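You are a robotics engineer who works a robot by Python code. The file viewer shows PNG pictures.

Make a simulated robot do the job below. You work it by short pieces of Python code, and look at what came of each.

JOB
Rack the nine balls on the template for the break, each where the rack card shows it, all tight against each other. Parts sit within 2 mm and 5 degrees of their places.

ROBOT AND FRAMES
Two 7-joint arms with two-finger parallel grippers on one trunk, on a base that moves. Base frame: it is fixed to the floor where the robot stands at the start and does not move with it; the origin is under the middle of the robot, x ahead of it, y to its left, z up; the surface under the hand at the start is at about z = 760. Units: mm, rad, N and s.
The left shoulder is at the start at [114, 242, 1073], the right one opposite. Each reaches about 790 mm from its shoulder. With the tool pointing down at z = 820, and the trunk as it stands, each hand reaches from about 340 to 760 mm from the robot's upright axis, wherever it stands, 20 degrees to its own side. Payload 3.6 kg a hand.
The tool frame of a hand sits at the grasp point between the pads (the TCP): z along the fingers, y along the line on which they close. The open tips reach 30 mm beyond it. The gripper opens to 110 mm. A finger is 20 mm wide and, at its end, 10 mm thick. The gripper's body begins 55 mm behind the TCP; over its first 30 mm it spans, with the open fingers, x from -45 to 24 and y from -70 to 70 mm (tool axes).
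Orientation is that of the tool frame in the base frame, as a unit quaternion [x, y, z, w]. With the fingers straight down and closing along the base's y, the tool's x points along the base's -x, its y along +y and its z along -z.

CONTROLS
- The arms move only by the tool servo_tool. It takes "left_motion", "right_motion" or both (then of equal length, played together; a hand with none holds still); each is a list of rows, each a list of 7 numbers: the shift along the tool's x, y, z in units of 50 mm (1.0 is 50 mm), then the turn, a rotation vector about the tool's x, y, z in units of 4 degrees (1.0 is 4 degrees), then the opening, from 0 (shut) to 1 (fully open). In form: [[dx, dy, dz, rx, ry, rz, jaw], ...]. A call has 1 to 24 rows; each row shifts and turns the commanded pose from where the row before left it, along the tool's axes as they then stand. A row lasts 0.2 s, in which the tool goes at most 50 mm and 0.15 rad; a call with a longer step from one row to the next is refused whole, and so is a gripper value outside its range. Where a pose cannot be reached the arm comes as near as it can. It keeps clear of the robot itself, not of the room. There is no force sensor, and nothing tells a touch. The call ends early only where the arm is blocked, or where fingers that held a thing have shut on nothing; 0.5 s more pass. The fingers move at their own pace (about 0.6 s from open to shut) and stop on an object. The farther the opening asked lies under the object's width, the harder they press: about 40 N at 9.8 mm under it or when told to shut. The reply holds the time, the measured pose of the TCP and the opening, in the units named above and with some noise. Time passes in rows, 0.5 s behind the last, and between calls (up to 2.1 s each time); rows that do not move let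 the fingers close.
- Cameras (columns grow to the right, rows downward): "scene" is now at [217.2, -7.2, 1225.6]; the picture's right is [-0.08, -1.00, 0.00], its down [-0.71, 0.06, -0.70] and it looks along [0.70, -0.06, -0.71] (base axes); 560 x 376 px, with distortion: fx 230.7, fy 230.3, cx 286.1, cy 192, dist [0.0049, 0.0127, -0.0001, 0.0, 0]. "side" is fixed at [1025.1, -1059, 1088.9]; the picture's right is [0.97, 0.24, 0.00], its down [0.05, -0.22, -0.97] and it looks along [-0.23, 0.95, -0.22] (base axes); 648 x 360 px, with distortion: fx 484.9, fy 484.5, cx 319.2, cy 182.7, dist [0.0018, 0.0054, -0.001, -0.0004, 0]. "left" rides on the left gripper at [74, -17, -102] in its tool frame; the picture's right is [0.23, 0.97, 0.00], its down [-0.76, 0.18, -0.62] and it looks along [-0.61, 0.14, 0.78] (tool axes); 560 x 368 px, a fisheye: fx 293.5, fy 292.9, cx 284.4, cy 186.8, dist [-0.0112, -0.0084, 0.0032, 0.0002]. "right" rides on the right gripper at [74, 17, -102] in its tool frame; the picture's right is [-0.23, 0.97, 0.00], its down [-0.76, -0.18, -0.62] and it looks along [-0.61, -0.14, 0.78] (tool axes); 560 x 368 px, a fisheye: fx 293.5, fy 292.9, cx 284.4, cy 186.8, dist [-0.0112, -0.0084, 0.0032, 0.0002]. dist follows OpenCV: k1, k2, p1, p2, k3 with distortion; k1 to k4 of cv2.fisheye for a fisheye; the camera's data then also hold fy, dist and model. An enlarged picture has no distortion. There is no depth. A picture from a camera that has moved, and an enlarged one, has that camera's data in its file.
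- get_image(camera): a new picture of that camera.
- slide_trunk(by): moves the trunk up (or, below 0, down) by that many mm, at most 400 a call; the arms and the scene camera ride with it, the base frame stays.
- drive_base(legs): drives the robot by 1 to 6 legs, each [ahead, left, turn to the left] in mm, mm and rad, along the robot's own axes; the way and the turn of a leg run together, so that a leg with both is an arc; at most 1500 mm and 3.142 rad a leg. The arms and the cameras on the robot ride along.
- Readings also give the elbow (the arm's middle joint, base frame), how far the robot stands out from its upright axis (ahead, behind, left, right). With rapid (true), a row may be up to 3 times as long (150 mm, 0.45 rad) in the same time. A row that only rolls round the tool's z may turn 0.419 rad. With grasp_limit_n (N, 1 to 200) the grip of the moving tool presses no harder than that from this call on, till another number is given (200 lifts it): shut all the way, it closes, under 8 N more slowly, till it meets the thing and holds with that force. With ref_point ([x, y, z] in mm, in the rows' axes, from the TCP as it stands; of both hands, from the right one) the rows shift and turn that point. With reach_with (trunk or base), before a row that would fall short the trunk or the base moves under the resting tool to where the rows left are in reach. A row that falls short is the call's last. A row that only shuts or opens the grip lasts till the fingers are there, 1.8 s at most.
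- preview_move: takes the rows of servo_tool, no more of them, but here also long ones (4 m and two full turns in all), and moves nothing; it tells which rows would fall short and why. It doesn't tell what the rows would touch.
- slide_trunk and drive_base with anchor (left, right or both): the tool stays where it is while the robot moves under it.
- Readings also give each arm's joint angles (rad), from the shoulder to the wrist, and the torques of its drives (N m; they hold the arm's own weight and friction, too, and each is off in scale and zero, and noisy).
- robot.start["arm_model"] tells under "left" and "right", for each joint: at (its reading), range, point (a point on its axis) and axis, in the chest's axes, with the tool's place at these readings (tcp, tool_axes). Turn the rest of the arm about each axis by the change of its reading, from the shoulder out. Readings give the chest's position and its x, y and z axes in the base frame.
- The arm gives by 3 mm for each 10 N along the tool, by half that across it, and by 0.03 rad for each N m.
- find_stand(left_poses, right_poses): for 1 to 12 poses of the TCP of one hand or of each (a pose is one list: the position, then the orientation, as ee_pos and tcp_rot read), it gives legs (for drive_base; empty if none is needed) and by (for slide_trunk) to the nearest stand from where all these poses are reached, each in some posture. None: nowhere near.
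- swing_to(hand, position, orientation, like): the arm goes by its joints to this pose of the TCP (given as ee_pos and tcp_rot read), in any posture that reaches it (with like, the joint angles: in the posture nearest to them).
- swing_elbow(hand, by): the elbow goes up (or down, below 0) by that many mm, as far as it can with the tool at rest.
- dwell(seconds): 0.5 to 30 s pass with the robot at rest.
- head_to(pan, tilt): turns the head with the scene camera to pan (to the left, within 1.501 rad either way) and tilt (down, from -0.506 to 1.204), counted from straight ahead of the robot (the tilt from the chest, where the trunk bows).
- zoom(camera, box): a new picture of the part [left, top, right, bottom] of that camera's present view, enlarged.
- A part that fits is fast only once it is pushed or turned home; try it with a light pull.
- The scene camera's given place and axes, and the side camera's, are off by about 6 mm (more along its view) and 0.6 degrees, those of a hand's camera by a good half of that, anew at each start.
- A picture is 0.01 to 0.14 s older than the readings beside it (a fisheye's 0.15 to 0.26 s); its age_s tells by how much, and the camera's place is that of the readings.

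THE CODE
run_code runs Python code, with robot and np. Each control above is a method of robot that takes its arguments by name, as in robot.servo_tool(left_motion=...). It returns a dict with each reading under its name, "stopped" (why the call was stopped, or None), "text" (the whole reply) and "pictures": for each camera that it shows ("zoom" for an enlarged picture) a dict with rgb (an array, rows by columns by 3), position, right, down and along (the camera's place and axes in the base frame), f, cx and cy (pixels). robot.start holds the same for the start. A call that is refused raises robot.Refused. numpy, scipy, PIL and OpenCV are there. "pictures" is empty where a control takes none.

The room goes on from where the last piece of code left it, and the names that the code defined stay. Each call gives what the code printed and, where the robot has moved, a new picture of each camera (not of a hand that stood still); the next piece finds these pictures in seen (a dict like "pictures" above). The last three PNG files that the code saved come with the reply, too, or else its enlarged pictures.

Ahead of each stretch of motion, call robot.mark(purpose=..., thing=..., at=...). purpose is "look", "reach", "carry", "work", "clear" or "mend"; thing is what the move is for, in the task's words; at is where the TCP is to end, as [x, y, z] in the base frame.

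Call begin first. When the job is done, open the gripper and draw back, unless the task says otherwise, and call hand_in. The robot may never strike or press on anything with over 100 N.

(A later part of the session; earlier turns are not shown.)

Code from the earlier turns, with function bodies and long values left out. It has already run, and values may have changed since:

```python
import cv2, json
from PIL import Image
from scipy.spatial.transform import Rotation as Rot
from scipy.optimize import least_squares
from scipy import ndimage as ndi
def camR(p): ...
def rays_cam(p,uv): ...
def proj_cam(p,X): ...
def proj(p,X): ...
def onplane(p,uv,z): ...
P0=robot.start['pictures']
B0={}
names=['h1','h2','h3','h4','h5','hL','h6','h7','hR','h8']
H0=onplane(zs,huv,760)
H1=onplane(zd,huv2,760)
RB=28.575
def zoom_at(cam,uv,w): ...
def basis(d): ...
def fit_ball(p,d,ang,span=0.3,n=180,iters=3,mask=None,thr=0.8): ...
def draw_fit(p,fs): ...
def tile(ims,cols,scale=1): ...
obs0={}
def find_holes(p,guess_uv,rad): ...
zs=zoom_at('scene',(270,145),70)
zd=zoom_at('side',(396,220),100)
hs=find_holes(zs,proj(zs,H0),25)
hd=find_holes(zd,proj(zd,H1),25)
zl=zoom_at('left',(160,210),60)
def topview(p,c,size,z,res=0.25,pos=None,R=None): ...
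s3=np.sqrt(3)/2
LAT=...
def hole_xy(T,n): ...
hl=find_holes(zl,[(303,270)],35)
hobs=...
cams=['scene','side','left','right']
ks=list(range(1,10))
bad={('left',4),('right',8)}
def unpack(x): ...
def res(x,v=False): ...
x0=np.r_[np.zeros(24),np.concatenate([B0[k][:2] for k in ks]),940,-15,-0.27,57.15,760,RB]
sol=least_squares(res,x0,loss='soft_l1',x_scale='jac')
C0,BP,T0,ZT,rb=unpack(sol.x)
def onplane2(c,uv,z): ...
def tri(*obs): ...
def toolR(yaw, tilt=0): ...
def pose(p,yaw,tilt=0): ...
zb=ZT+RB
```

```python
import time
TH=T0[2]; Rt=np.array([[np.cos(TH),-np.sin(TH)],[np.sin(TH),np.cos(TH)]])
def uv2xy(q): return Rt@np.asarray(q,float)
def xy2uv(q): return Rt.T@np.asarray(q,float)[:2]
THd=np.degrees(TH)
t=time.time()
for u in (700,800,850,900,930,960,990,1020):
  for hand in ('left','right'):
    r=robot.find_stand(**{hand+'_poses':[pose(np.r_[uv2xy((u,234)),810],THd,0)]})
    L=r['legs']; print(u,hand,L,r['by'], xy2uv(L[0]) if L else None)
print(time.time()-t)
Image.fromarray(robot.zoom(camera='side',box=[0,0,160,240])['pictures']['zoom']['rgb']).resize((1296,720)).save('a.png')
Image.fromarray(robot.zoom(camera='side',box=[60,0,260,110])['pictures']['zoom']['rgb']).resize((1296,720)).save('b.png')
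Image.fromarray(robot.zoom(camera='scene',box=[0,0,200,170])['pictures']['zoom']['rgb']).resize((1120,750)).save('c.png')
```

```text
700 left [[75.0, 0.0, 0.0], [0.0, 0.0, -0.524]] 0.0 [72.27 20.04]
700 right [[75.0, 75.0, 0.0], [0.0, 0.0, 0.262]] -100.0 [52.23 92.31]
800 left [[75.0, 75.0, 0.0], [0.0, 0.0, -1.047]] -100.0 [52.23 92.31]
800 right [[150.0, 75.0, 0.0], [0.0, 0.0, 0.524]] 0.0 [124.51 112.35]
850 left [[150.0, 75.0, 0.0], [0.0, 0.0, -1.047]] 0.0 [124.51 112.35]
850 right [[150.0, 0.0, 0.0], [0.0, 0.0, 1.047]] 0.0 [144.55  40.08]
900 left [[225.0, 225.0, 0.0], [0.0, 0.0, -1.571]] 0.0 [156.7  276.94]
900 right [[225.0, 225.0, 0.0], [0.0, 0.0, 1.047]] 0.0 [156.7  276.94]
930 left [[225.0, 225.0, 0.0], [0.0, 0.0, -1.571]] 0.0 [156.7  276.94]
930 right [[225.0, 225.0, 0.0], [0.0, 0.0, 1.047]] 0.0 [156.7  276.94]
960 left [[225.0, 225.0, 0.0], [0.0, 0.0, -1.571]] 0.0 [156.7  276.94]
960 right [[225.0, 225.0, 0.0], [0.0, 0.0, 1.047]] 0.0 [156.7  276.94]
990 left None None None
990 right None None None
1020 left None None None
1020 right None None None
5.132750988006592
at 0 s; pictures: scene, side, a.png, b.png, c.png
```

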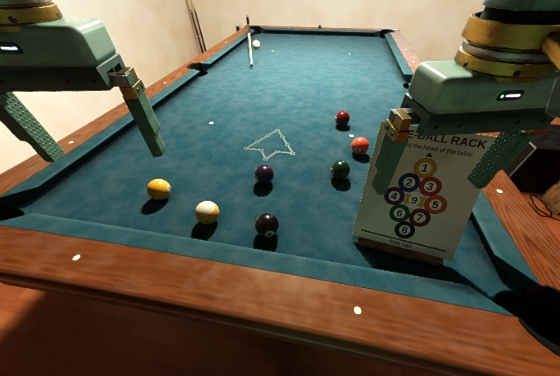

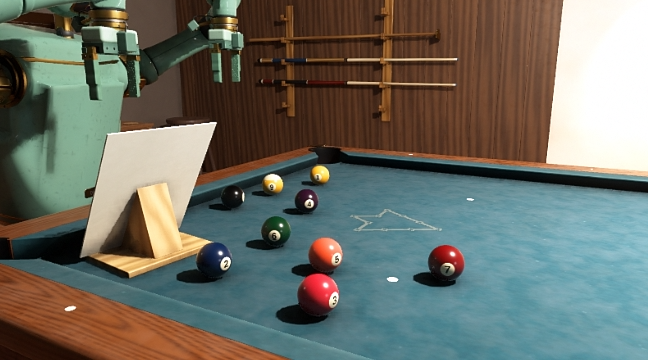

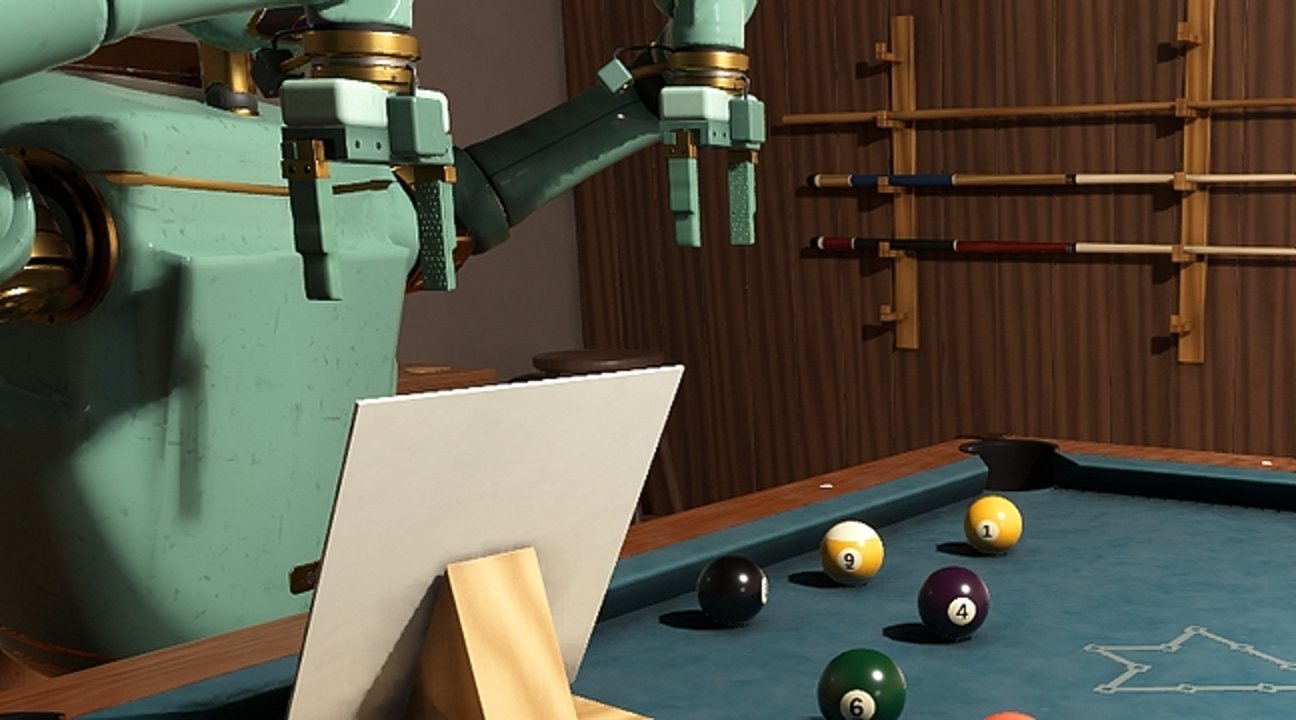

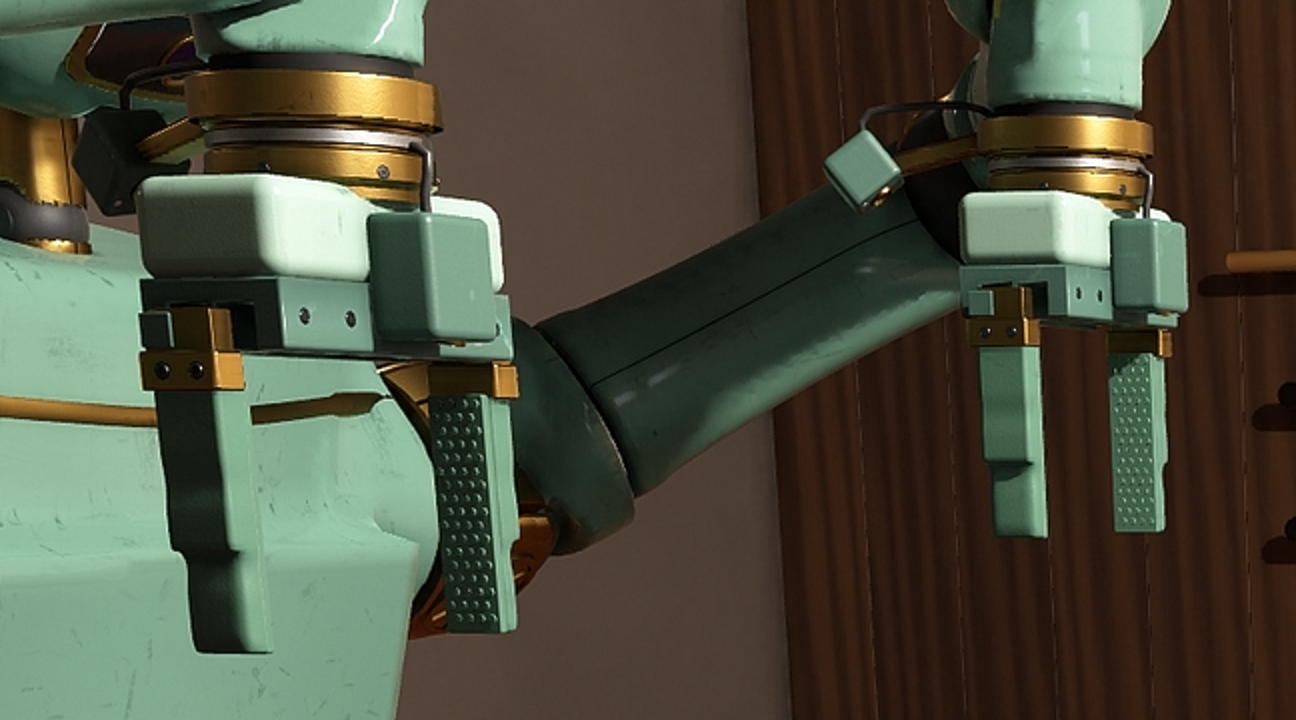

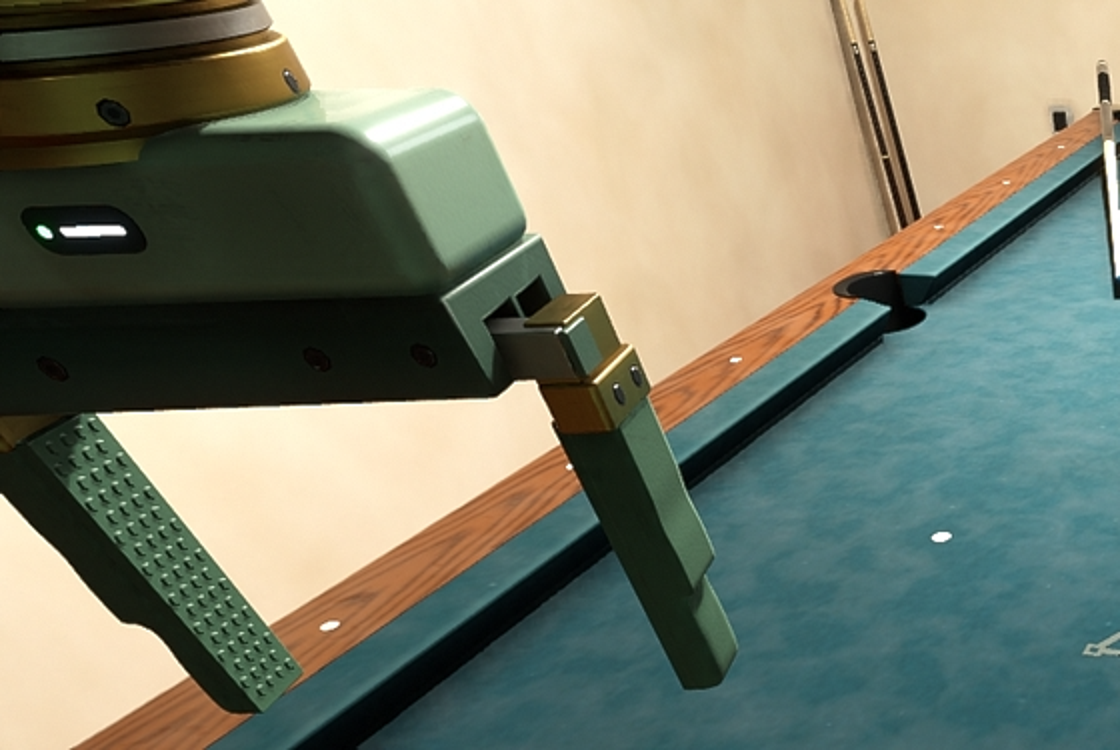

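```python
AM=robot.start['arm_model']
def fk(hand,q):
    m=AM[hand]; R=np.eye(3); t=np.zeros(3); pts=[]
    for i in range(7):
        a=np.array(m['axis'][i]); a/=np.linalg.norm(a); p=np.array(m['point'][i])
        pts.append(R@p+t)
        Ri=Rot.from_rotvec(a*(q[i]-m['at'][i])).as_matrix()
        t=t+R@(p-Ri@p); R=R@Ri
    return R@np.array(m['tcp'])+t, R@np.array(m['tool_axes']).T, pts
CH_p=np.array([94.2,0,1077.8]); CH_R=np.array(robot.start['chest axes']).T
p,R,pts=fk('left',robot.start['left_joint angles']); print(CH_p+CH_R@p,CH_R@R,CH_p+CH_R@pts[3])
def ik(hand,P,Rg,q0,chp=CH_p,chR=CH_R,w=1.0):
    lo,hi=np.array(AM[hand]['range']).T; q0=np.clip(q0,lo+1e-3,hi-1e-3)
    def f(q):
        p,R,_=fk(hand,q)
        return np.r_[chp+chR@p-P,300*Rot.from_matrix(Rg.T@chR@R).as_rotvec(),w*(q-q0)]
    s=least_squares(f,q0,bounds=(lo,hi)); return s.x,np.linalg.norm(s.fun[:6])
def to_robot(stand,uvz,yaw,tilt):
    su,sv,h=stand; Rz=Rot.from_euler('z',-h,degrees=True)
    return Rz.apply([uvz[0]-su,uvz[1]-sv,uvz[2]]), Rz*toolR(yaw,tilt)
BU={k:xy2uv(BP[k]) for k in BP}; HU={n:xy2uv(hole_xy(T0,n)) for n in LAT}
print(BU,HU)
GZ=20
def prev(stand,seq):
    p=np.array(robot.start['left_ee_pos']); R=Rot.from_quat(robot.start['left_tcp_rot']); rows=[]
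    for uv,z,yaw,tilt in seq:
        P,Rg=to_robot(stand,[uv[0],uv[1],z],yaw,tilt); P=P-Rg.apply([0,0,GZ])
        rows.append([float(v) for v in np.r_[R.inv().apply(P-p)/50,np.degrees((R.inv()*Rg).as_rotvec())/4,0.7]]); p,R=P,Rg
    return robot.preview_move(left_motion=rows)['text']
stand=(150,60,-62)
tests={'b1':(BU[1],20,0),'h1':(HU['h1'],10,18),'b2':(BU[2],-60,0),'h2':(HU['h2'],0,10),'b3':(BU[3],-25,20),'h3':(HU['h3'],60,5),'b9':(BU[9],0,0),'h9':(HU['h9'],0,0),'b4':(BU[4],-30,0),'h4':(HU['h4'],-60,0),'b6':(BU[6],0,0),'b5':(BU[5],0,0),'h5':(HU['h5'],60,0),'b7':(BU[7],-5,38),'h7':(HU['h7'],30,0),'b8':(BU[8],0,-15),'h8':(HU['h8'],0,0)}
for n,(uv,yaw,tilt) in tests.items():
    P,Rg=to_robot(stand,[uv[0],uv[1],zb],yaw,tilt); P=P-Rg.apply([0,0,GZ])
    q,e=ik('left',P,Rg.as_matrix(),np.array(robot.start['left_joint angles']))
    print(n,q,round(e,1),prev(stand,[(uv,zb+90,yaw,tilt),(uv,zb,yaw,tilt)]))
```

```text
[ 466.12  188.71 1090.02] [[-1.  0.  0.]
 [ 0.  1. -0.]
 [-0. -0. -1.]] [ 317.22  429.46 1218.3 ]
{1: array([589.31, 476.97]), 2: array([ 758.58, -181.03]), 3: array([ 968.54, -209.3 ]), 4: array([703.1 , 208.38]), 5: array([906.57, -73.99]), 6: array([764.67, -11.24]), 7: array([1092.65,  -11.63]), 8: array([525.16, 154.79]), 9: array([535.33, 311.01])} {'h1': array([1011.98,  234.38]), 'h2': array([962.53, 262.93]), 'h3': array([962.53, 205.83]), 'h4': array([913.07, 291.49]), 'h5': array([913.07, 177.27]), 'hL': array([863.62, 320.04]), 'h6': array([863.62, 262.93]), 'h7': array([863.62, 205.83]), 'hR': array([863.62, 148.72]), 'h8': array([814.16, 234.38]), 'h9': array([913.07, 234.38])}
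b1 [ 1.09  2.57 -2.42  1.68  2.86 -0.64 -0.29] 8.1 left hand would fall short: row 1, 2 (row 1: joint 1, 5 at its end (1 is at the shoulder); short by 625.0 mm and 1.152 rad; another posture of the arm reaches the last pose; with reach_with the robot looks for a place from which the rows are in reach)
h1 [ 2.18  1.83 -2.06  0.97  1.81 -1.3   0.82] 0.0 every row is in reach
b2 [ 1.92  1.25 -1.91  1.74  2.02 -1.57  0.98] 0.0 every row is in reach
h2 [ 2.26  1.98 -1.95  1.05  1.86 -1.58  0.66] 0.0 every row is in reach
b3 [ 1.87  1.05 -1.97  1.    1.89 -1.15  0.96] 0.0 every row is in reach
h3 [ 2.12  1.78 -2.02  1.    2.02 -1.65  1.87] 0.0 every row is in reach
b9 [ 0.68  2.53 -2.33  2.39  1.18  0.09  0.83] 0.1 left hand would fall short: row 1, 2 (row 1: joint 1, 5 at its end (1 is at the shoulder); short by 432.0 mm and 0.768 rad; another posture of the arm reaches the last pose; with reach_with the robot looks for a place from which the rows are in reach)
h9 [ 2.31  2.02 -1.95  1.21  1.97 -1.88  0.91] 0.0 left hand would fall short: row 1 (row 1: joint 1, 5 at its end (1 is at the shoulder); short by 409.0 mm and 0.663 rad; another posture of the arm reaches the last pose; with reach_with the robot looks for a place from which the rows are in reach)
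b4 [ 1.95  2.57 -1.84  2.2   1.92 -1.76  0.76] 0.0 left hand would fall short: row 1, 2 (row 1: joint 1, 5 at its end (1 is at the shoulder); short by 326.0 mm and 0.332 rad; another posture of the arm reaches the last pose; with reach_with the robot looks for a place from which the rows are in reach)
h4 [ 2.4   2.07 -1.89  1.06  1.9  -1.97 -0.29] 0.0 left hand would fall short: row 1, 2 (row 1: joint 1, 5 at its end (1 is at the shoulder); short by 482.0 mm and 0.017 rad; another posture of the arm reaches the last pose; with reach_with the robot looks for a place from which the rows are in reach)
b6 [ 2.2   1.82 -2.1   2.03  1.95 -1.75  1.86] 0.0 every row is in reach
b5 [ 2.    1.37 -2.03  1.28  2.15 -1.55  1.42] 0.0 every row is in reach
h5 [ 2.16  1.93 -1.96  1.3   2.03 -1.76  2.07] 0.0 every row is in reach
b7 [ 1.88  1.33 -2.15  0.91  1.59 -0.73  1.03] 0.0 every row is in reach
h7 [ 2.26  2.16 -1.91  1.54  1.97 -1.94  1.66] 0.0 left hand would fall short: row 1 (row 1: joint 1, 5 at its end (1 is at the shoulder); short by 360.0 mm and 0.942 rad; another posture of the arm reaches the last pose; with reach_with the robot looks for a place from which the rows are in reach)
b8 [ 1.58  2.57 -1.99  2.51  1.96 -1.46  1.37] 36.9 left hand would fall short: row 1, 2 (row 1: joint 1, 4, 5 at its end (1 is at the shoulder); short by 256.0 mm and 0.611 rad; the last pose is in reach with the trunk moved by 100.0 mm; with reach_with the robot looks for a place from which the rows are in reach)
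h8 [ 2.41  2.38 -1.84  1.73  1.97 -2.21  1.23] 0.0 left hand would fall short: row 1, 2 (row 1: joint 1, 5 at its end (1 is at the shoulder); short by 383.0 mm and 0.681 rad; another posture of the arm reaches the last pose; with reach_with the robot looks for a place from which the rows are in reach)
at 0 s; pictures: scene, side
```

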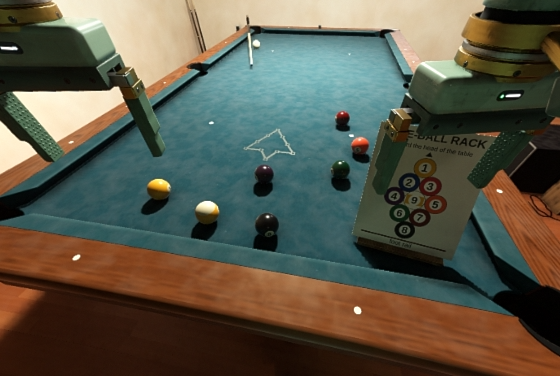

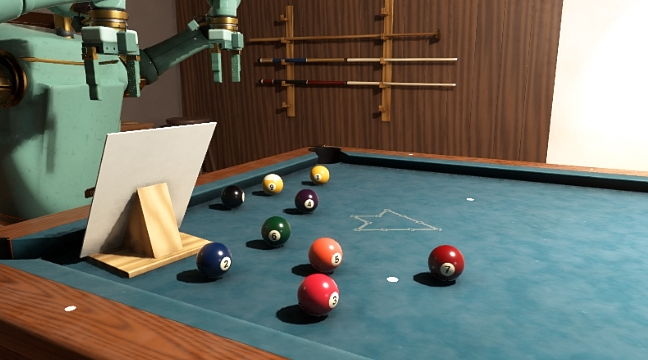

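```python
def axes0(hand):
    m=AM[hand]; R=np.eye(3); ax=[]
    for i in range(7):
        a=np.array(m['axis'][i]); a/=np.linalg.norm(a); ax.append(R@a)
        R=R@Rot.from_rotvec(a*(0-m['at'][i])).as_matrix()
    return np.array(ax)
for h in ('left','right'):
    p,R,pts=fk(h,np.zeros(7)); print(h,p,R,np.array(pts),axes0(h),sep='\n')
```

```text
left
[  19.93  241.85 -789.85]
[[-1. -0.  0.]
 [-0.  1. -0.]
 [-0. -0. -1.]]
[[  19.3   173.7     0.1 ]
 [  19.3   241.7     0.1 ]
 [  19.4   241.73  -93.5 ]
 [  48.73  241.76 -311.88]
 [  19.59  241.76 -404.02]
 [  19.67  241.84 -599.86]
 [  19.79  241.8  -654.78]]
[[ 0.   -1.    0.  ]
 [ 1.    0.    0.  ]
 [-0.    0.    1.  ]
 [-0.   -1.    0.  ]
 [-0.    0.    1.  ]
 [-0.   -0.87  0.5 ]
 [-0.    0.    1.  ]]
right
[  19.83 -241.59 -789.82]
[[-1. -0.  0.]
 [-0.  1.  0.]
 [-0.  0. -1.]]
[[  19.3  -173.7     0.1 ]
 [  19.3  -241.7     0.1 ]
 [  19.4  -241.71  -93.54]
 [  48.75 -241.68 -311.87]
 [  19.66 -241.66 -404.  ]
 [  19.79 -241.63 -599.85]
 [  19.81 -241.62 -654.89]]
[[ 0.   -1.    0.  ]
 [-1.    0.   -0.  ]
 [ 0.    0.   -1.  ]
 [ 0.   -1.   -0.  ]
 [ 0.    0.   -1.  ]
 [ 0.   -0.87 -0.5 ]
 [ 0.    0.   -1.  ]]
at 0 s; pictures: none, as the robot has not moved
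```

```python
def rv(a,t): return Rot.from_rotvec(np.asarray(a,float)*t).as_matrix()
AX={'left':np.array([[0,-1,0],[1,0,0],[0,0,1],[0,-1,0],[0,0,1],[0,-s3,.5],[0,0,1.]]),
    'right':np.array([[0,-1,0],[-1,0,0],[0,0,-1],[0,-1,0],[0,0,-1],[0,-s3,-.5],[0,0,-1.]])}
SH={'left':np.array([19.3,241.7,0.1]),'right':np.array([19.3,-241.7,0.1])}
E0=np.array([29.4,0,-312.0]); F0=np.array([-29.1,0,-288.0]); RT0=np.diag([-1.,1,-1])
def sp1(w,u,v):
    u=u-w*(w@u); v=v-w*(w@v); return np.arctan2(w@np.cross(u,v),u@v)
def sp2(w1,w2,u,v):
    c=w1@w2; a=(c*(w2@u)-w1@v)/(c*c-1); b=(c*(w1@v)-w2@u)/(c*c-1); n=np.cross(w1,w2)
    g2=(u@u-a*a-b*b-2*a*b*c)/(n@n)
    if g2<0: return []
    return [(sp1(w1,z,v),sp1(w2,u,z)) for z in (a*w1+b*w2+s*np.sqrt(g2)*n for s in (1,-1))]
def dec3(A,R):
    out=[]
    for a,b in sp2(A[0],A[1],A[2],R@A[2]):
        M=(rv(A[0],a)@rv(A[1],b)).T@R; x=np.array([1.,0,0]); out.append((a,b,sp1(A[2],x,M@x)))
    return out
def aik(hand,P,Rg,psi,chp=CH_p,chR=CH_R):
    A=AX[hand]; W=chR.T@(P-190*Rg[:,2]-chp)-SH[hand]; Rc=chR.T@Rg; D=np.linalg.norm(W)
    l1=np.linalg.norm(E0); l2=np.linalg.norm(F0); c=(D*D-l1*l1-l2*l2)/(2*l1*l2)
    if abs(c)>1: return []
    q4=np.arccos(c)+np.arctan2(29.4,312)+np.arctan2(29.1,288)
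    W0=E0+rv(A[3],q4)@F0; n0=W0/D; e0=E0-n0*(n0@E0); e0/=np.linalg.norm(e0)
    n=W/D; up=chR.T@[0,0,1.]; up=up-n*(n@up); up/=np.linalg.norm(up); out=np.cross(up,n)*(1 if hand=='left' else -1)
    e=np.cos(psi)*up+np.sin(psi)*out
    R3=np.c_[n,e,np.cross(n,e)]@np.c_[n0,e0,np.cross(n0,e0)].T; S=[]
    for a in dec3(A[:3],R3):
        for b in dec3(A[4:],(R3@rv(A[3],q4)).T@Rc@RT0.T):
            S.append((np.r_[a,q4,b],chp+chR@(SH[hand]+R3@E0)))
    return S
def margin(hand,q):
    lo,hi=np.array(AM[hand]['range']).T; return np.minimum(q-lo,hi-q).min()
def ranges(v):
    if not v: return '-'
    o=[];s=v[0];p=v[0]
    for a in v[1:]:
        if a-p>10: o.append(f'{s}..{p}'); s=a
        p=a
    return ','.join(o+[f'{s}..{p}'])
def scan(hand,stand,uv,z,yaw,tilt):
    P,Rg=to_robot(stand,[uv[0],uv[1],z],yaw,tilt); P=P-Rg.apply([0,0,GZ]); a={1:[],-1:[]}; q4=None
    for ps in range(-170,181,10):
        for q,E in aik(hand,P,Rg.as_matrix(),np.radians(ps)):
            q4=q[3]
            if margin(hand,q)>0.05:
                k=1 if (q[5]<0)==(hand=='left') else -1
                if ps not in a[k]: a[k].append(ps)
    return f'q4={q4 and round(q4,2)} same:{ranges(a[1])}  flipped:{ranges(a[-1])}'
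for stand in [(150,60,-62),(140,20,-47)]:
  print(stand)
  for n,(uv,yaw,tilt) in tests.items(): print(n,scan('left',stand,uv,zb,yaw,tilt),'| up:',scan('left',stand,uv,zb+75,yaw,tilt))
stand=(150,60,62)
print('right',stand)
for n,(uv,yaw,tilt) in tests.items(): print(n,scan('right',stand,uv,zb,yaw,tilt),'| up:',scan('right',stand,uv,zb+75,yaw,tilt))
```

```text
(150, 60, -62)
b1 q4=1.68 same:-90..-70,100..130  flipped:-90..-70,0..0,100..110 | up: q4=1.71 same:-110..-70,-10..-10,110..120  flipped:-110..-70,-10..-10,110..110
h1 q4=0.97 same:-170..-10,30..180  flipped:-170..0,170..180 | up: q4=1.02 same:-170..-10,30..180  flipped:-170..10,120..120,160..180
b2 q4=1.74 same:-130..-120,-70..-40,30..130  flipped:-130..-120,-70..-40,110..110 | up: q4=1.77 same:-120..-120,-60..-30,30..120  flipped:-120..-120,-60..-30,100..110
h2 q4=1.05 same:-170..-10,30..180  flipped:-170..40,80..120,160..180 | up: q4=1.09 same:-170..0,40..180  flipped:-170..120,160..180
b3 q4=1.0 same:-170..-30,20..180  flipped:-170..-30,30..90,170..180 | up: q4=1.05 same:-170..-30,30..180  flipped:-170..-30,30..80,160..180
h3 q4=1.0 same:-170..-10,30..180  flipped:-170..-100,-30..110,150..150 | up: q4=1.04 same:-170..-10,30..160  flipped:-170..-80,-30..110,160..160
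b9 q4=2.39 same:-120..-10,100..120  flipped:-120..-10,100..110 | up: q4=2.43 same:-110..-30,110..110  flipped:-110..-30,110..110
h9 q4=1.21 same:-160..-10,30..160  flipped:-160..30,90..110,150..160 | up: q4=1.24 same:-130..-10,40..130  flipped:-130..40,80..110
b4 q4=2.2 same:-120..-10,10..70,100..120  flipped:-120..10,100..110 | up: q4=2.23 same:-110..-30,110..110  flipped:-110..-30,110..110
h4 q4=1.06 same:-170..-10,30..180  flipped:-170..110,150..180 | up: q4=1.1 same:-140..-10,40..140  flipped:-140..110,140..140
b6 q4=2.03 same:-120..-10,10..120  flipped:-120..-10,10..110 | up: q4=2.06 same:-120..-10,20..120  flipped:-120..-10,20..110
b5 q4=1.28 same:-150..-20,30..150  flipped:-150..-20,10..110,150..150 | up: q4=1.31 same:-130..-10,40..130  flipped:-130..-20,20..100
h5 q4=1.31 same:-150..-10,30..150  flipped:-150..-70,-20..110 | up: q4=1.34 same:-130..-10,40..130  flipped:-130..-60,-20..110
b7 q4=0.91 same:-170..-10,10..180  flipped:-170..-10,10..120,180..180 | up: q4=1.01 same:-170..-10,10..180  flipped:-170..-10,10..110,170..180
h7 q4=1.54 same:-140..-10,20..140  flipped:-140..-20,10..110,140..140 | up: q4=1.57 same:-120..-10,30..120  flipped:-120..-20,20..100
b8 q4=2.67 same:-  flipped:- | up: q4=2.73 same:-  flipped:-
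h8 q4=1.73 same:-130..-10,20..130  flipped:-130..10,110..110 | up: q4=1.75 same:-120..-10,30..120  flipped:-120..10,100..110
(140, 20, -47)
b1 q4=1.76 same:-130..-10,20..30,100..130  flipped:-130..30,100..110 | up: q4=1.78 same:-120..-10,110..120  flipped:-120..0,110..110
h1 q4=0.82 same:-170..-10,30..180  flipped:-170..0,170..180 | up: q4=0.88 same:-170..-10,30..180  flipped:-170..0,120..120,160..180
b2 q4=1.56 same:-140..-140,-40..-40,50..140  flipped:-140..-140,-40..-40,100..110,140..140 | up: q4=1.59 same:-40..-40,50..120  flipped:-40..-40,100..110
h2 q4=0.94 same:-170..-10,30..180  flipped:-170..40,80..120,160..180 | up: q4=0.99 same:-170..0,40..180  flipped:-170..120,160..180
b3 q4=0.64 same:-170..-40,40..180  flipped:-170..-40,170..180 | up: q4=0.72 same:-170..-40,50..180  flipped:-170..-40,170..180
h3 q4=0.85 same:-170..-10,30..180  flipped:-40..110,150..160 | up: q4=0.89 same:-170..-10,40..180  flipped:-170..-110,-40..110,180..180
b9 q4=2.44 same:-120..10,100..120  flipped:-120..-10,10..10,100..110 | up: q4=2.48 same:-  flipped:-
h9 q4=1.11 same:-170..-10,30..180  flipped:-170..30,90..110,150..180 | up: q4=1.15 same:-140..-10,40..140  flipped:-140..40,80..110,140..140
b4 q4=2.16 same:-120..-10,10..120  flipped:-120..10,90..110 | up: q4=2.19 same:-110..-20,30..110  flipped:-110..-20,30..30,80..110
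h4 q4=0.98 same:-170..-10,40..180  flipped:-170..120,150..180 | up: q4=1.02 same:-150..0,40..150  flipped:-150..110,150..150
b6 q4=1.91 same:-130..-120,-70..-30,20..130  flipped:-130..-120,-70..-30,20..110 | up: q4=1.94 same:-120..-110,-60..-30,30..120  flipped:-120..-110,-60..-30,30..110
b5 q4=1.06 same:-170..-40,30..180  flipped:-170..-40,30..100,150..180 | up: q4=1.1 same:-140..-30,40..140  flipped:-140..-30,30..100,140..140
h5 q4=1.19 same:-170..-10,30..170  flipped:-170..-80,-30..110,170..170 | up: q4=1.23 same:-130..-10,40..130  flipped:-130..-70,-30..110
b7 q4=0.59 same:-170..-40,40..180  flipped:-170..-40,40..110,180..180 | up: q4=0.74 same:-170..-30,20..180  flipped:-170..-30,20..110,170..180
h7 q4=1.46 same:-140..-10,30..140  flipped:-140..-20,10..110,140..140 | up: q4=1.49 same:-130..-10,30..130  flipped:-130..-20,10..110
b8 q4=2.63 same:-  flipped:- | up: q4=2.69 same:-  flipped:-
h8 q4=1.67 same:-130..-10,20..130  flipped:-130..10,50..60,110..110 | up: q4=1.7 same:-120..-10,30..120  flipped:-120..10,110..110
right (150, 60, 62)
b1 q4=1.55 same:50..110,140..140  flipped:50..140 | up: q4=1.58 same:50..110  flipped:50..120
h1 q4=0.89 same:-170..-30,20..100,160..180  flipped:-170..-30,-10..-10,20..180 | up: q4=0.95 same:-170..-20,30..90,160..180  flipped:-170..-20,30..180
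b2 q4=1.81 same:-130..-20,0..80,100..110  flipped:-130..-10,20..80,100..130 | up: q4=1.84 same:-120..-20,0..40,110..110  flipped:-120..-10,20..40,110..120
h2 q4=0.96 same:-170..-40,0..110,160..180  flipped:-170..-30,30..180 | up: q4=1.01 same:-170..-40,10..110,150..180  flipped:-170..-30,30..180
b3 q4=1.09 same:-170..-10,20..90,160..180  flipped:-170..-10,20..180 | up: q4=1.14 same:-170..-10,30..90,160..180  flipped:-170..-10,20..180
h3 q4=0.95 same:-170..120,160..180  flipped:-170..0,40..180 | up: q4=0.99 same:-170..120,150..180  flipped:-170..0,40..180
b9 q4=2.3 same:50..110  flipped:50..90 | up: q4=2.33 same:50..110  flipped:50..80
h9 q4=1.15 same:-170..-30,10..110,150..180  flipped:-170..-30,30..180 | up: q4=1.18 same:-140..-20,20..100,140..140  flipped:-140..-20,40..140
b4 q4=2.15 same:-60..-30,20..110  flipped:-60..-30,20..110 | up: q4=2.18 same:-50..-50,-20..-20,30..110  flipped:-50..-20,30..100
h4 q4=0.97 same:-170..-30,10..120,150..180  flipped:-170..-30,40..180 | up: q4=1.01 same:-120..-30,20..110,150..150  flipped:-150..-30,40..140
b6 q4=2.06 same:-120..100  flipped:-120..-10,10..120 | up: q4=2.09 same:-120..-20,20..90  flipped:-120..-20,20..120
b5 q4=1.32 same:-150..10,110..110,150..150  flipped:-150..-10,30..150 | up: q4=1.35 same:-130..20,100..110  flipped:-130..-10,30..130
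h5 q4=1.27 same:-150..110,150..150  flipped:-150..-10,30..150 | up: q4=1.3 same:-130..110  flipped:-130..-10,40..130
b7 q4=0.94 same:-170..-10,10..110,180..180  flipped:-170..-10,10..180 | up: q4=1.03 same:-170..-10,10..110,170..180  flipped:-170..-10,10..180
h7 q4=1.49 same:-140..-20,50..60,140..140  flipped:-140..-20,20..140 | up: q4=1.52 same:-120..-10,110..110  flipped:-120..-10,30..120
b8 q4=2.62 same:-  flipped:- | up: q4=2.68 same:-  flipped:-
h8 q4=1.67 same:-130..-30,20..110  flipped:-130..-30,20..130 | up: q4=1.7 same:-120..-30,20..110  flipped:-120..-20,30..120
at 0 s; pictures: none, as the robot has not moved
```

```python
def toolR2(yaw,tilt=0,th=None):
    # yaw: heading of tool -x when upright; fingers lean by tilt toward heading th
    th=yaw if th is None else th
    ax=np.array([np.sin(np.radians(th)),-np.cos(np.radians(th)),0])
    return Rot.from_rotvec(ax*np.radians(tilt))*toolR(yaw,0)
print((toolR2(30,20).inv()*toolR(30,20)).magnitude())
def rpose(stand,uv,z,yaw,tilt=0,th=None):
    su,sv,h=stand; Rz=Rot.from_euler('z',-h,degrees=True); Rg=Rz*toolR2(yaw,tilt,th)
    return Rz.apply([uv[0]-su,uv[1]-sv,z])-Rg.apply([0,0,GZ]),Rg
def psi_ok(stand,uv,z,yaw,tilt,th,mg=0.08):
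    P,Rg=rpose(stand,uv,z,yaw,tilt,th); M=Rg.as_matrix()
    return [ps for ps in range(30,121,10) if any(margin('left',q)>mg and q[5]<0 and q[2]<0 for q,E in aik('left',P,M,np.radians(ps)))]
stand=(150,50,-58)
for k in (9,8,4,1):
    for tilt in (0,15,30,40):
        print(k,tilt,[(th,ranges(sorted(set(psi_ok(stand,BU[k],zb,0,tilt,th))&set(psi_ok(stand,BU[k],zb+50,0,tilt,th))))) for th in ((60,90,120,150,180,210,240) if tilt else (0,))])
r=robot.preview_move(left_motion=[[0,0,1,0,0,0,1]]); print({k:v for k,v in r.items() if k!='pictures'})
```

```text
5.898059818321144e-17
9 0 [(0, '-')]
9 15 [(60, '-'), (90, '-'), (120, '-'), (150, '-'), (180, '-'), (210, '-'), (240, '-')]
9 30 [(60, '-'), (90, '-'), (120, '-'), (150, '-'), (180, '-'), (210, '-'), (240, '-')]
9 40 [(60, '-'), (90, '-'), (120, '-'), (150, '30..30'), (180, '-'), (210, '-'), (240, '-')]
8 0 [(0, '-')]
8 15 [(60, '-'), (90, '-'), (120, '-'), (150, '-'), (180, '-'), (210, '-'), (240, '-')]
8 30 [(60, '-'), (90, '-'), (120, '-'), (150, '-'), (180, '-'), (210, '-'), (240, '-')]
8 40 [(60, '-'), (90, '-'), (120, '-'), (150, '-'), (180, '30..80'), (210, '-'), (240, '-')]
4 0 [(0, '40..90')]
4 15 [(60, '30..90'), (90, '30..100'), (120, '30..100'), (150, '30..100'), (180, '30..110'), (210, '30..110'), (240, '30..80')]
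4 30 [(60, '-'), (90, '30..90'), (120, '30..90'), (150, '30..90'), (180, '40..90'), (210, '60..100'), (240, '60..90')]
4 40 [(60, '-'), (90, '30..80'), (120, '30..80'), (150, '30..70'), (180, '-'), (210, '-'), (240, '-')]
1 0 [(0, '-')]
1 15 [(60, '-'), (90, '-'), (120, '-'), (150, '-'), (180, '-'), (210, '-'), (240, '-')]
1 30 [(60, '-'), (90, '-'), (120, '-'), (150, '-'), (180, '30..30'), (210, '-'), (240, '-')]
1 40 [(60, '-'), (90, '-'), (120, '-'), (150, '30..40'), (180, '30..50'), (210, '-'), (240, '-')]
{'stopped': None, 'text': 'every row is in reach', 'every row is in reach': ''}
at 0 s; pictures: scene, side
```

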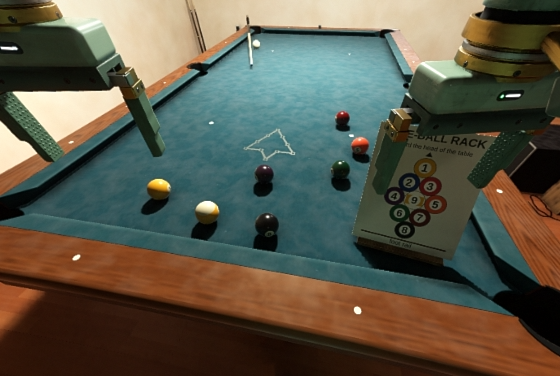

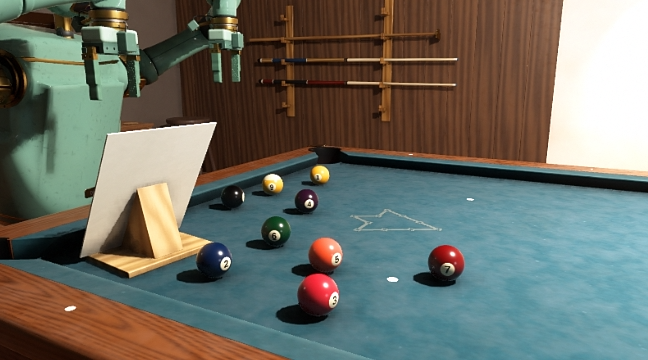

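```python
def force_stand(x,y,h):
    Rz=Rot.from_euler('z',h,degrees=True); out={}
    for hand,s in (('left',1),('right',-1)):
        S=CH_p+CH_R@SH[hand]; ps=[]
        for az in (0,60,110):
            d=np.array([np.cos(np.radians(az)),s*np.sin(np.radians(az)),0])
            Rg=toolR(s*az,30); W=S+d*565+[0,0,130]; P=W+Rg.apply([0,0,190])
            ps.append([float(v) for v in np.r_[Rz.apply(P)+[x,y,0],(Rz*Rg).as_quat()]])
        out[hand+'_poses']=ps
    r=robot.find_stand(**out); return r['legs'],r['by']
for h in (-15,-30,-60,-90):
    for x,y in ((150,75),(150,0),(225,225),(150,-75),(225,150),(225,75),(225,0)):
        print(h,(x,y),xy2uv((x,y)).round(0),force_stand(x,y,h))
def onY(c,uv,y):
    d=(rays_cam(P0[c],uv)@C0[c][1].T)[0]; o=C0[c][0]; return o+d*(y-o[1])/d[1]
print(onY('side',(94,189),-25))
zz=robot.zoom(camera='side',box=[0,130,160,230])['pictures']['zoom']
Image.fromarray(zz['rgb']).resize((1296,720)).save('a.png')
```

```text
-15 (150, 75) [125. 112.] (None, None)
-15 (150, 0) [145.  40.] (None, None)
-15 (225, 225) [157. 277.] (None, None)
-15 (150, -75) [165. -32.] (None, None)
-15 (225, 150) [177. 205.] (None, None)
-15 (225, 75) [197. 132.] (None, None)
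-15 (225, 0) [217.  60.] (None, None)
-30 (150, 75) [125. 112.] (None, None)
-30 (150, 0) [145.  40.] (None, None)
-30 (225, 225) [157. 277.] (None, None)
-30 (150, -75) [165. -32.] (None, None)
-30 (225, 150) [177. 205.] (None, None)
-30 (225, 75) [197. 132.] (None, None)
-30 (225, 0) [217.  60.] (None, None)
-60 (150, 75) [125. 112.] (None, None)
-60 (150, 0) [145.  40.] (None, None)
-60 (225, 225) [157. 277.] (None, None)
-60 (150, -75) [165. -32.] (None, None)
-60 (225, 150) [177. 205.] (None, None)
-60 (225, 75) [197. 132.] (None, None)
-60 (225, 0) [217.  60.] (None, None)
-90 (150, 75) [125. 112.] (None, None)
-90 (150, 0) [145.  40.] (None, None)
-90 (225, 225) [157. 277.] (None, None)
-90 (150, -75) [165. -32.] (None, None)
-90 (225, 150) [177. 205.] (None, None)
-90 (225, 75) [197. 132.] (None, None)
-90 (225, 0) [217.  60.] (None, None)
[183.58 -25.   798.22]
at 0 s; pictures: scene, side, a.png
```

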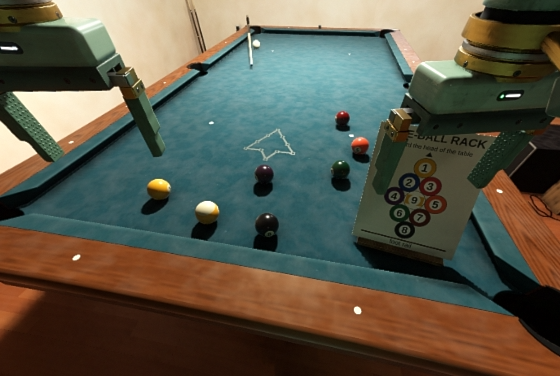

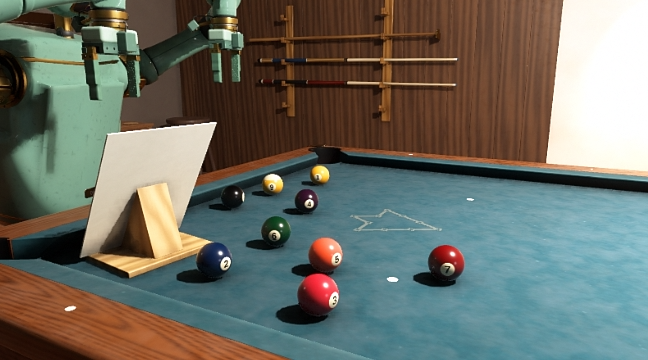

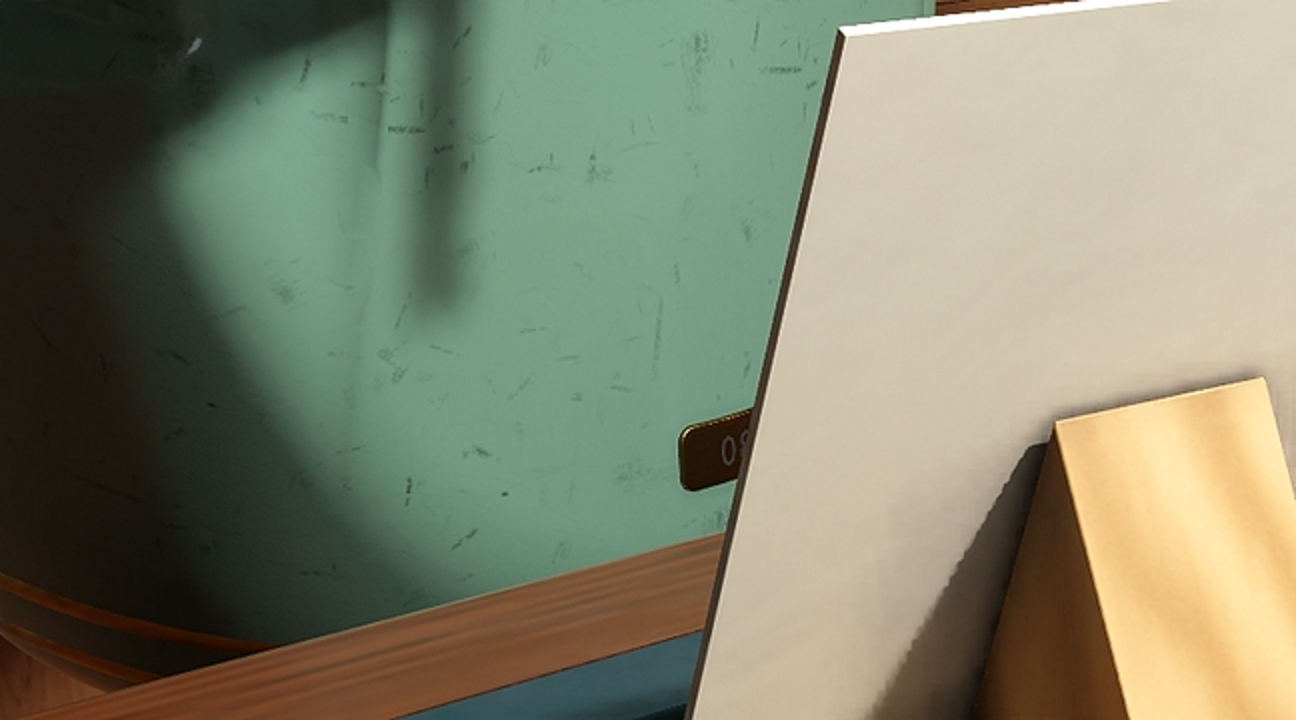

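```python
def force_stand(x,y,h,rad=530):
    Rz=Rot.from_euler('z',h,degrees=True); out={}
    for hand,s in (('left',1),('right',-1)):
        S=CH_p+CH_R@SH[hand]; ps=[]
        for az in (0,110):
            d=np.array([np.cos(np.radians(az)),s*np.sin(np.radians(az)),0])
            Rg=toolR(s*az,50); W=S+d*rad+[0,0,100]; P=W+Rg.apply([0,0,190])
            ps.append([float(v) for v in np.r_[Rz.apply(P)+[x,y,0],(Rz*Rg).as_quat()]])
        out[hand+'_poses']=ps
    r=robot.find_stand(**out); return r['legs'],r['by']
print(force_stand(0,0,0),force_stand(0,0,0,550),force_stand(0,0,0,565))
for h in (-15,-30,-60,-90):
    for x,y in ((75,0),(150,150),(150,75),(225,300),(150,0),(225,225),(150,-75),(225,150),(225,75)):
        print(h,(x,y),xy2uv((x,y)).round(0),force_stand(x,y,h))
d=(rays_cam(zz,(343,229))@C0['side'][1].T)[0]; o=C0['side'][0]
for y in (-30,0,30,60): print(o+d*(y-o[1])/d[1])
S=CH_p+CH_R@SH['left']
for D in (560,575,585,595,600):
    W=S+np.array([np.cos(.8)*np.cos(.2),np.sin(.8)*np.cos(.2),-np.sin(.2)])*D; Rg=toolR(45,35); c=W+Rg.apply([0,0,210])
    print(D,prev((0,0,0),[(c[:2],c[2],45,35)]))
```

```text
([[75.0, 0.0, 0.0]], 100.0) ([[75.0, 0.0, 0.0]], 100.0) (None, None)
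-15 (75, 0) [72. 20.] ([[150.0, 0.0, 0.0], [0.0, 0.0, -0.262]], 100.0)
-15 (150, 150) [104. 185.] ([[225.0, 150.0, 0.0], [0.0, 0.0, -0.262]], 100.0)
-15 (150, 75) [125. 112.] ([[150.0, 75.0, 0.0], [0.0, 0.0, -0.262]], 0.0)
-15 (225, 300) [137. 349.] ([[225.0, 300.0, 0.0], [0.0, 0.0, -0.262]], 100.0)
-15 (150, 0) [145.  40.] ([[150.0, 0.0, 0.0], [0.0, 0.0, -0.262]], 100.0)
-15 (225, 225) [157. 277.] ([[225.0, 225.0, 0.0], [0.0, 0.0, -0.262]], 100.0)
-15 (150, -75) [165. -32.] ([[150.0, -75.0, 0.0], [0.0, 0.0, -0.262]], 100.0)
-15 (225, 150) [177. 205.] ([[225.0, 150.0, 0.0], [0.0, 0.0, -0.262]], 100.0)
-15 (225, 75) [197. 132.] (None, None)
-30 (75, 0) [72. 20.] ([[75.0, 0.0, 0.0], [0.0, 0.0, -0.524]], 0.0)
-30 (150, 150) [104. 185.] ([[150.0, 150.0, 0.0], [0.0, 0.0, -0.524]], 0.0)
-30 (150, 75) [125. 112.] ([[150.0, 75.0, 0.0], [0.0, 0.0, -0.524]], 0.0)
-30 (225, 300) [137. 349.] ([[225.0, 300.0, 0.0], [0.0, 0.0, -0.524]], 100.0)
-30 (150, 0) [145.  40.] ([[150.0, 0.0, 0.0], [0.0, 0.0, -0.524]], 100.0)
-30 (225, 225) [157. 277.] ([[225.0, 225.0, 0.0], [0.0, 0.0, -0.524]], 100.0)
-30 (150, -75) [165. -32.] ([[150.0, -75.0, 0.0], [0.0, 0.0, -0.524]], 100.0)
-30 (225, 150) [177. 205.] ([[225.0, 150.0, 0.0], [0.0, 0.0, -0.524]], 100.0)
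-30 (225, 75) [197. 132.] (None, None)
-60 (75, 0) [72. 20.] ([[75.0, 0.0, 0.0], [0.0, 0.0, -1.047]], 0.0)
-60 (150, 150) [104. 185.] ([[150.0, 150.0, 0.0], [0.0, 0.0, -1.047]], 0.0)
-60 (150, 75) [125. 112.] ([[150.0, 75.0, 0.0], [0.0, 0.0, -1.047]], 0.0)
-60 (225, 300) [137. 349.] ([[225.0, 300.0, 0.0], [0.0, 0.0, -1.047]], 0.0)
-60 (150, 0) [145.  40.] ([[150.0, 0.0, 0.0], [0.0, 0.0, -1.047]], 100.0)
-60 (225, 225) [157. 277.] ([[225.0, 225.0, 0.0], [0.0, 0.0, -1.047]], 100.0)
-60 (150, -75) [165. -32.] ([[150.0, -75.0, 0.0], [0.0, 0.0, -1.047]], 100.0)
-60 (225, 150) [177. 205.] ([[225.0, 150.0, 0.0], [0.0, 0.0, -1.047]], 100.0)
-60 (225, 75) [197. 132.] (None, None)
-90 (75, 0) [72. 20.] ([[75.0, -75.0, 0.0], [0.0, 0.0, -1.571]], 100.0)
-90 (150, 150) [104. 185.] ([[150.0, 75.0, 0.0], [0.0, 0.0, -1.571]], 100.0)
-90 (150, 75) [125. 112.] ([[150.0, 0.0, 0.0], [0.0, 0.0, -1.571]], 100.0)
-90 (225, 300) [137. 349.] ([[225.0, 225.0, 0.0], [0.0, 0.0, -1.571]], 100.0)
-90 (150, 0) [145.  40.] ([[150.0, -75.0, 0.0], [0.0, 0.0, -1.571]], 100.0)
-90 (225, 225) [157. 277.] ([[225.0, 150.0, 0.0], [0.0, 0.0, -1.571]], 100.0)
-90 (150, -75) [165. -32.] ([[150.0, -150.0, 0.0], [0.0, 0.0, -1.571]], 100.0)
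-90 (225, 150) [177. 205.] ([[225.0, 150.0, 0.0], [0.0, 0.0, -1.571]], 100.0)
-90 (225, 75) [197. 132.] (None, None)
[160.91 -30.   785.59]
[135.7    0.   776.68]
[110.48  30.   767.78]
[ 85.27  60.   758.87]
560 every row is in reach
575 every row is in reach
585 every row is in reach
595 every row is in reach
600 every row is in reach
at 0 s; pictures: scene, side
```

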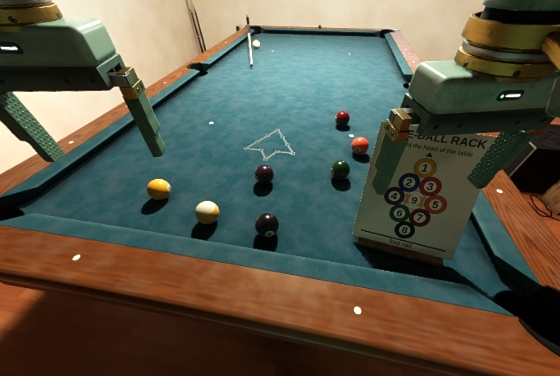

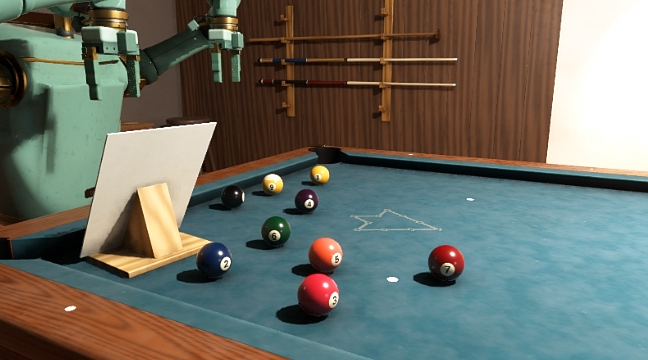

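```python
def force_stand(x,y,h,rad=545):
    Rz=Rot.from_euler('z',h,degrees=True); out={}
    for hand,s in (('left',1),('right',-1)):
        S=CH_p+CH_R@SH[hand]; ps=[]
        for az in (0,90):
            d=np.array([np.cos(np.radians(az)),s*np.sin(np.radians(az)),0])
            Rg=toolR(s*az,50); W=S+d*rad+[0,0,-70]; P=W+Rg.apply([0,0,190])
            ps.append([float(v) for v in np.r_[Rz.apply(P)+[x,y,0],(Rz*Rg).as_quat()]])
        out[hand+'_poses']=ps
    r=robot.find_stand(**out); return r['legs'],r['by']
for h in (-15,-30,-60,-90):
    for x,y in ((225,300),(150,0),(225,225),(150,-75),(225,150)):
        print(h,(x,y),xy2uv((x,y)).round(0),force_stand(x,y,h))
def Dw(stand,uv,z,yaw,tilt,th=None):
    P,Rg=rpose(stand,uv,z,yaw,tilt,th); return np.linalg.norm(P-Rg.apply([0,0,190])-(CH_p+CH_R@SH['left']))
for stand in [(150,-60,-35),(150,-20,-45),(150,-70,-45)]:
    Sx=Rot.from_euler('z',stand[2],degrees=True).apply(CH_p+CH_R@SH['left'])+[stand[0],stand[1],0]; print(stand,Sx)
    print('h1',[round(Dw(stand,HU['h1'],zb,15,t)) for t in (0,15,25,35)],'h2',[round(Dw(stand,HU['h2'],zb,0,t)) for t in (0,15,25,35)],'h3',[round(Dw(stand,HU['h3'],zb,60,t)) for t in (0,15,25,35)],'h4',[round(Dw(stand,HU['h4'],zb,-60,t)) for t in (0,15,25,35)],'b7',[round(Dw(stand,BU[7],zb,-5,t)) for t in (35,45,55)],'b3',[round(Dw(stand,BU[3],zb,-25,t)) for t in (15,25,35)])
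    for k in (9,8):
      for tilt in (0,15,30):
        print(k,tilt,[(th,ranges(sorted(set(psi_ok(stand,BU[k],zb,0,tilt,th))&set(psi_ok(stand,BU[k],zb+50,0,tilt,th))))) for th in ((90,120,150,180,210) if tilt else (0,))])
```

```text
-15 (225, 300) [137. 349.] (None, None)
-15 (150, 0) [145.  40.] (None, None)
-15 (225, 225) [157. 277.] (None, None)
-15 (150, -75) [165. -32.] (None, None)
-15 (225, 150) [177. 205.] (None, None)
-30 (225, 300) [137. 349.] (None, None)
-30 (150, 0) [145.  40.] (None, None)
-30 (225, 225) [157. 277.] (None, None)
-30 (150, -75) [165. -32.] (None, None)
-30 (225, 150) [177. 205.] (None, None)
-60 (225, 300) [137. 349.] ([[225.0, 300.0, 0.0], [0.0, 0.0, -1.047]], 0.0)
-60 (150, 0) [145.  40.] (None, None)
-60 (225, 225) [157. 277.] (None, None)
-60 (150, -75) [165. -32.] (None, None)
-60 (225, 150) [177. 205.] (None, None)
-90 (225, 300) [137. 349.] ([[225.0, 225.0, 0.0], [0.0, 0.0, -1.571]], 0.0)
-90 (150, 0) [145.  40.] ([[150.0, 0.0, 0.0], [0.0, 0.0, -1.571]], 0.0)
-90 (225, 225) [157. 277.] ([[225.0, 225.0, 0.0], [0.0, 0.0, -1.571]], 0.0)
-90 (150, -75) [165. -32.] (None, None)
-90 (225, 150) [177. 205.] (None, None)
(150, -60, -35) [ 381.07   73.26 1072.82]
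h1 [655, 602, 570, 542] h2 [616, 566, 536, 510] h3 [601, 566, 548, 533] h4 [579, 576, 577, 582] b7 [606, 584, 568] b3 [603, 571, 543]
9 0 [(0, '-')]
9 15 [(90, '-'), (120, '-'), (150, '50..70'), (180, '30..70'), (210, '-')]
9 30 [(90, '-'), (120, '-'), (150, '30..90'), (180, '30..90'), (210, '30..90')]
8 0 [(0, '-')]
8 15 [(90, '-'), (120, '-'), (150, '-'), (180, '-'), (210, '-')]
8 30 [(90, '-'), (120, '-'), (150, '-'), (180, '30..90'), (210, '30..100')]
(150, -20, -45) [ 400.7    71.11 1072.82]
h1 [637, 584, 552, 524] h2 [598, 548, 519, 494] h3 [582, 548, 529, 514] h4 [562, 560, 562, 567] b7 [587, 564, 549] b3 [584, 552, 525]
9 0 [(0, '-')]
9 15 [(90, '-'), (120, '-'), (150, '-'), (180, '-'), (210, '-')]
9 30 [(90, '-'), (120, '-'), (150, '30..50'), (180, '30..50'), (210, '30..30')]
8 0 [(0, '-')]
8 15 [(90, '-'), (120, '-'), (150, '-'), (180, '-'), (210, '-')]
8 30 [(90, '-'), (120, '-'), (150, '-'), (180, '-'), (210, '-')]
(150, -70, -45) [ 400.7    21.11 1072.82]
h1 [651, 598, 566, 539] h2 [616, 568, 539, 515] h3 [596, 558, 536, 520] h4 [584, 585, 590, 597] b7 [583, 560, 545] b3 [564, 532, 505]
9 0 [(0, '-')]
9 15 [(90, '-'), (120, '-'), (150, '-'), (180, '-'), (210, '-')]
9 30 [(90, '-'), (120, '-'), (150, '30..30'), (180, '30..40'), (210, '30..30')]
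8 0 [(0, '-')]
8 15 [(90, '-'), (120, '-'), (150, '-'), (180, '-'), (210, '-')]
8 30 [(90, '-'), (120, '-'), (150, '-'), (180, '30..90'), (210, '30..40')]
at 0 s; pictures: scene, side
```

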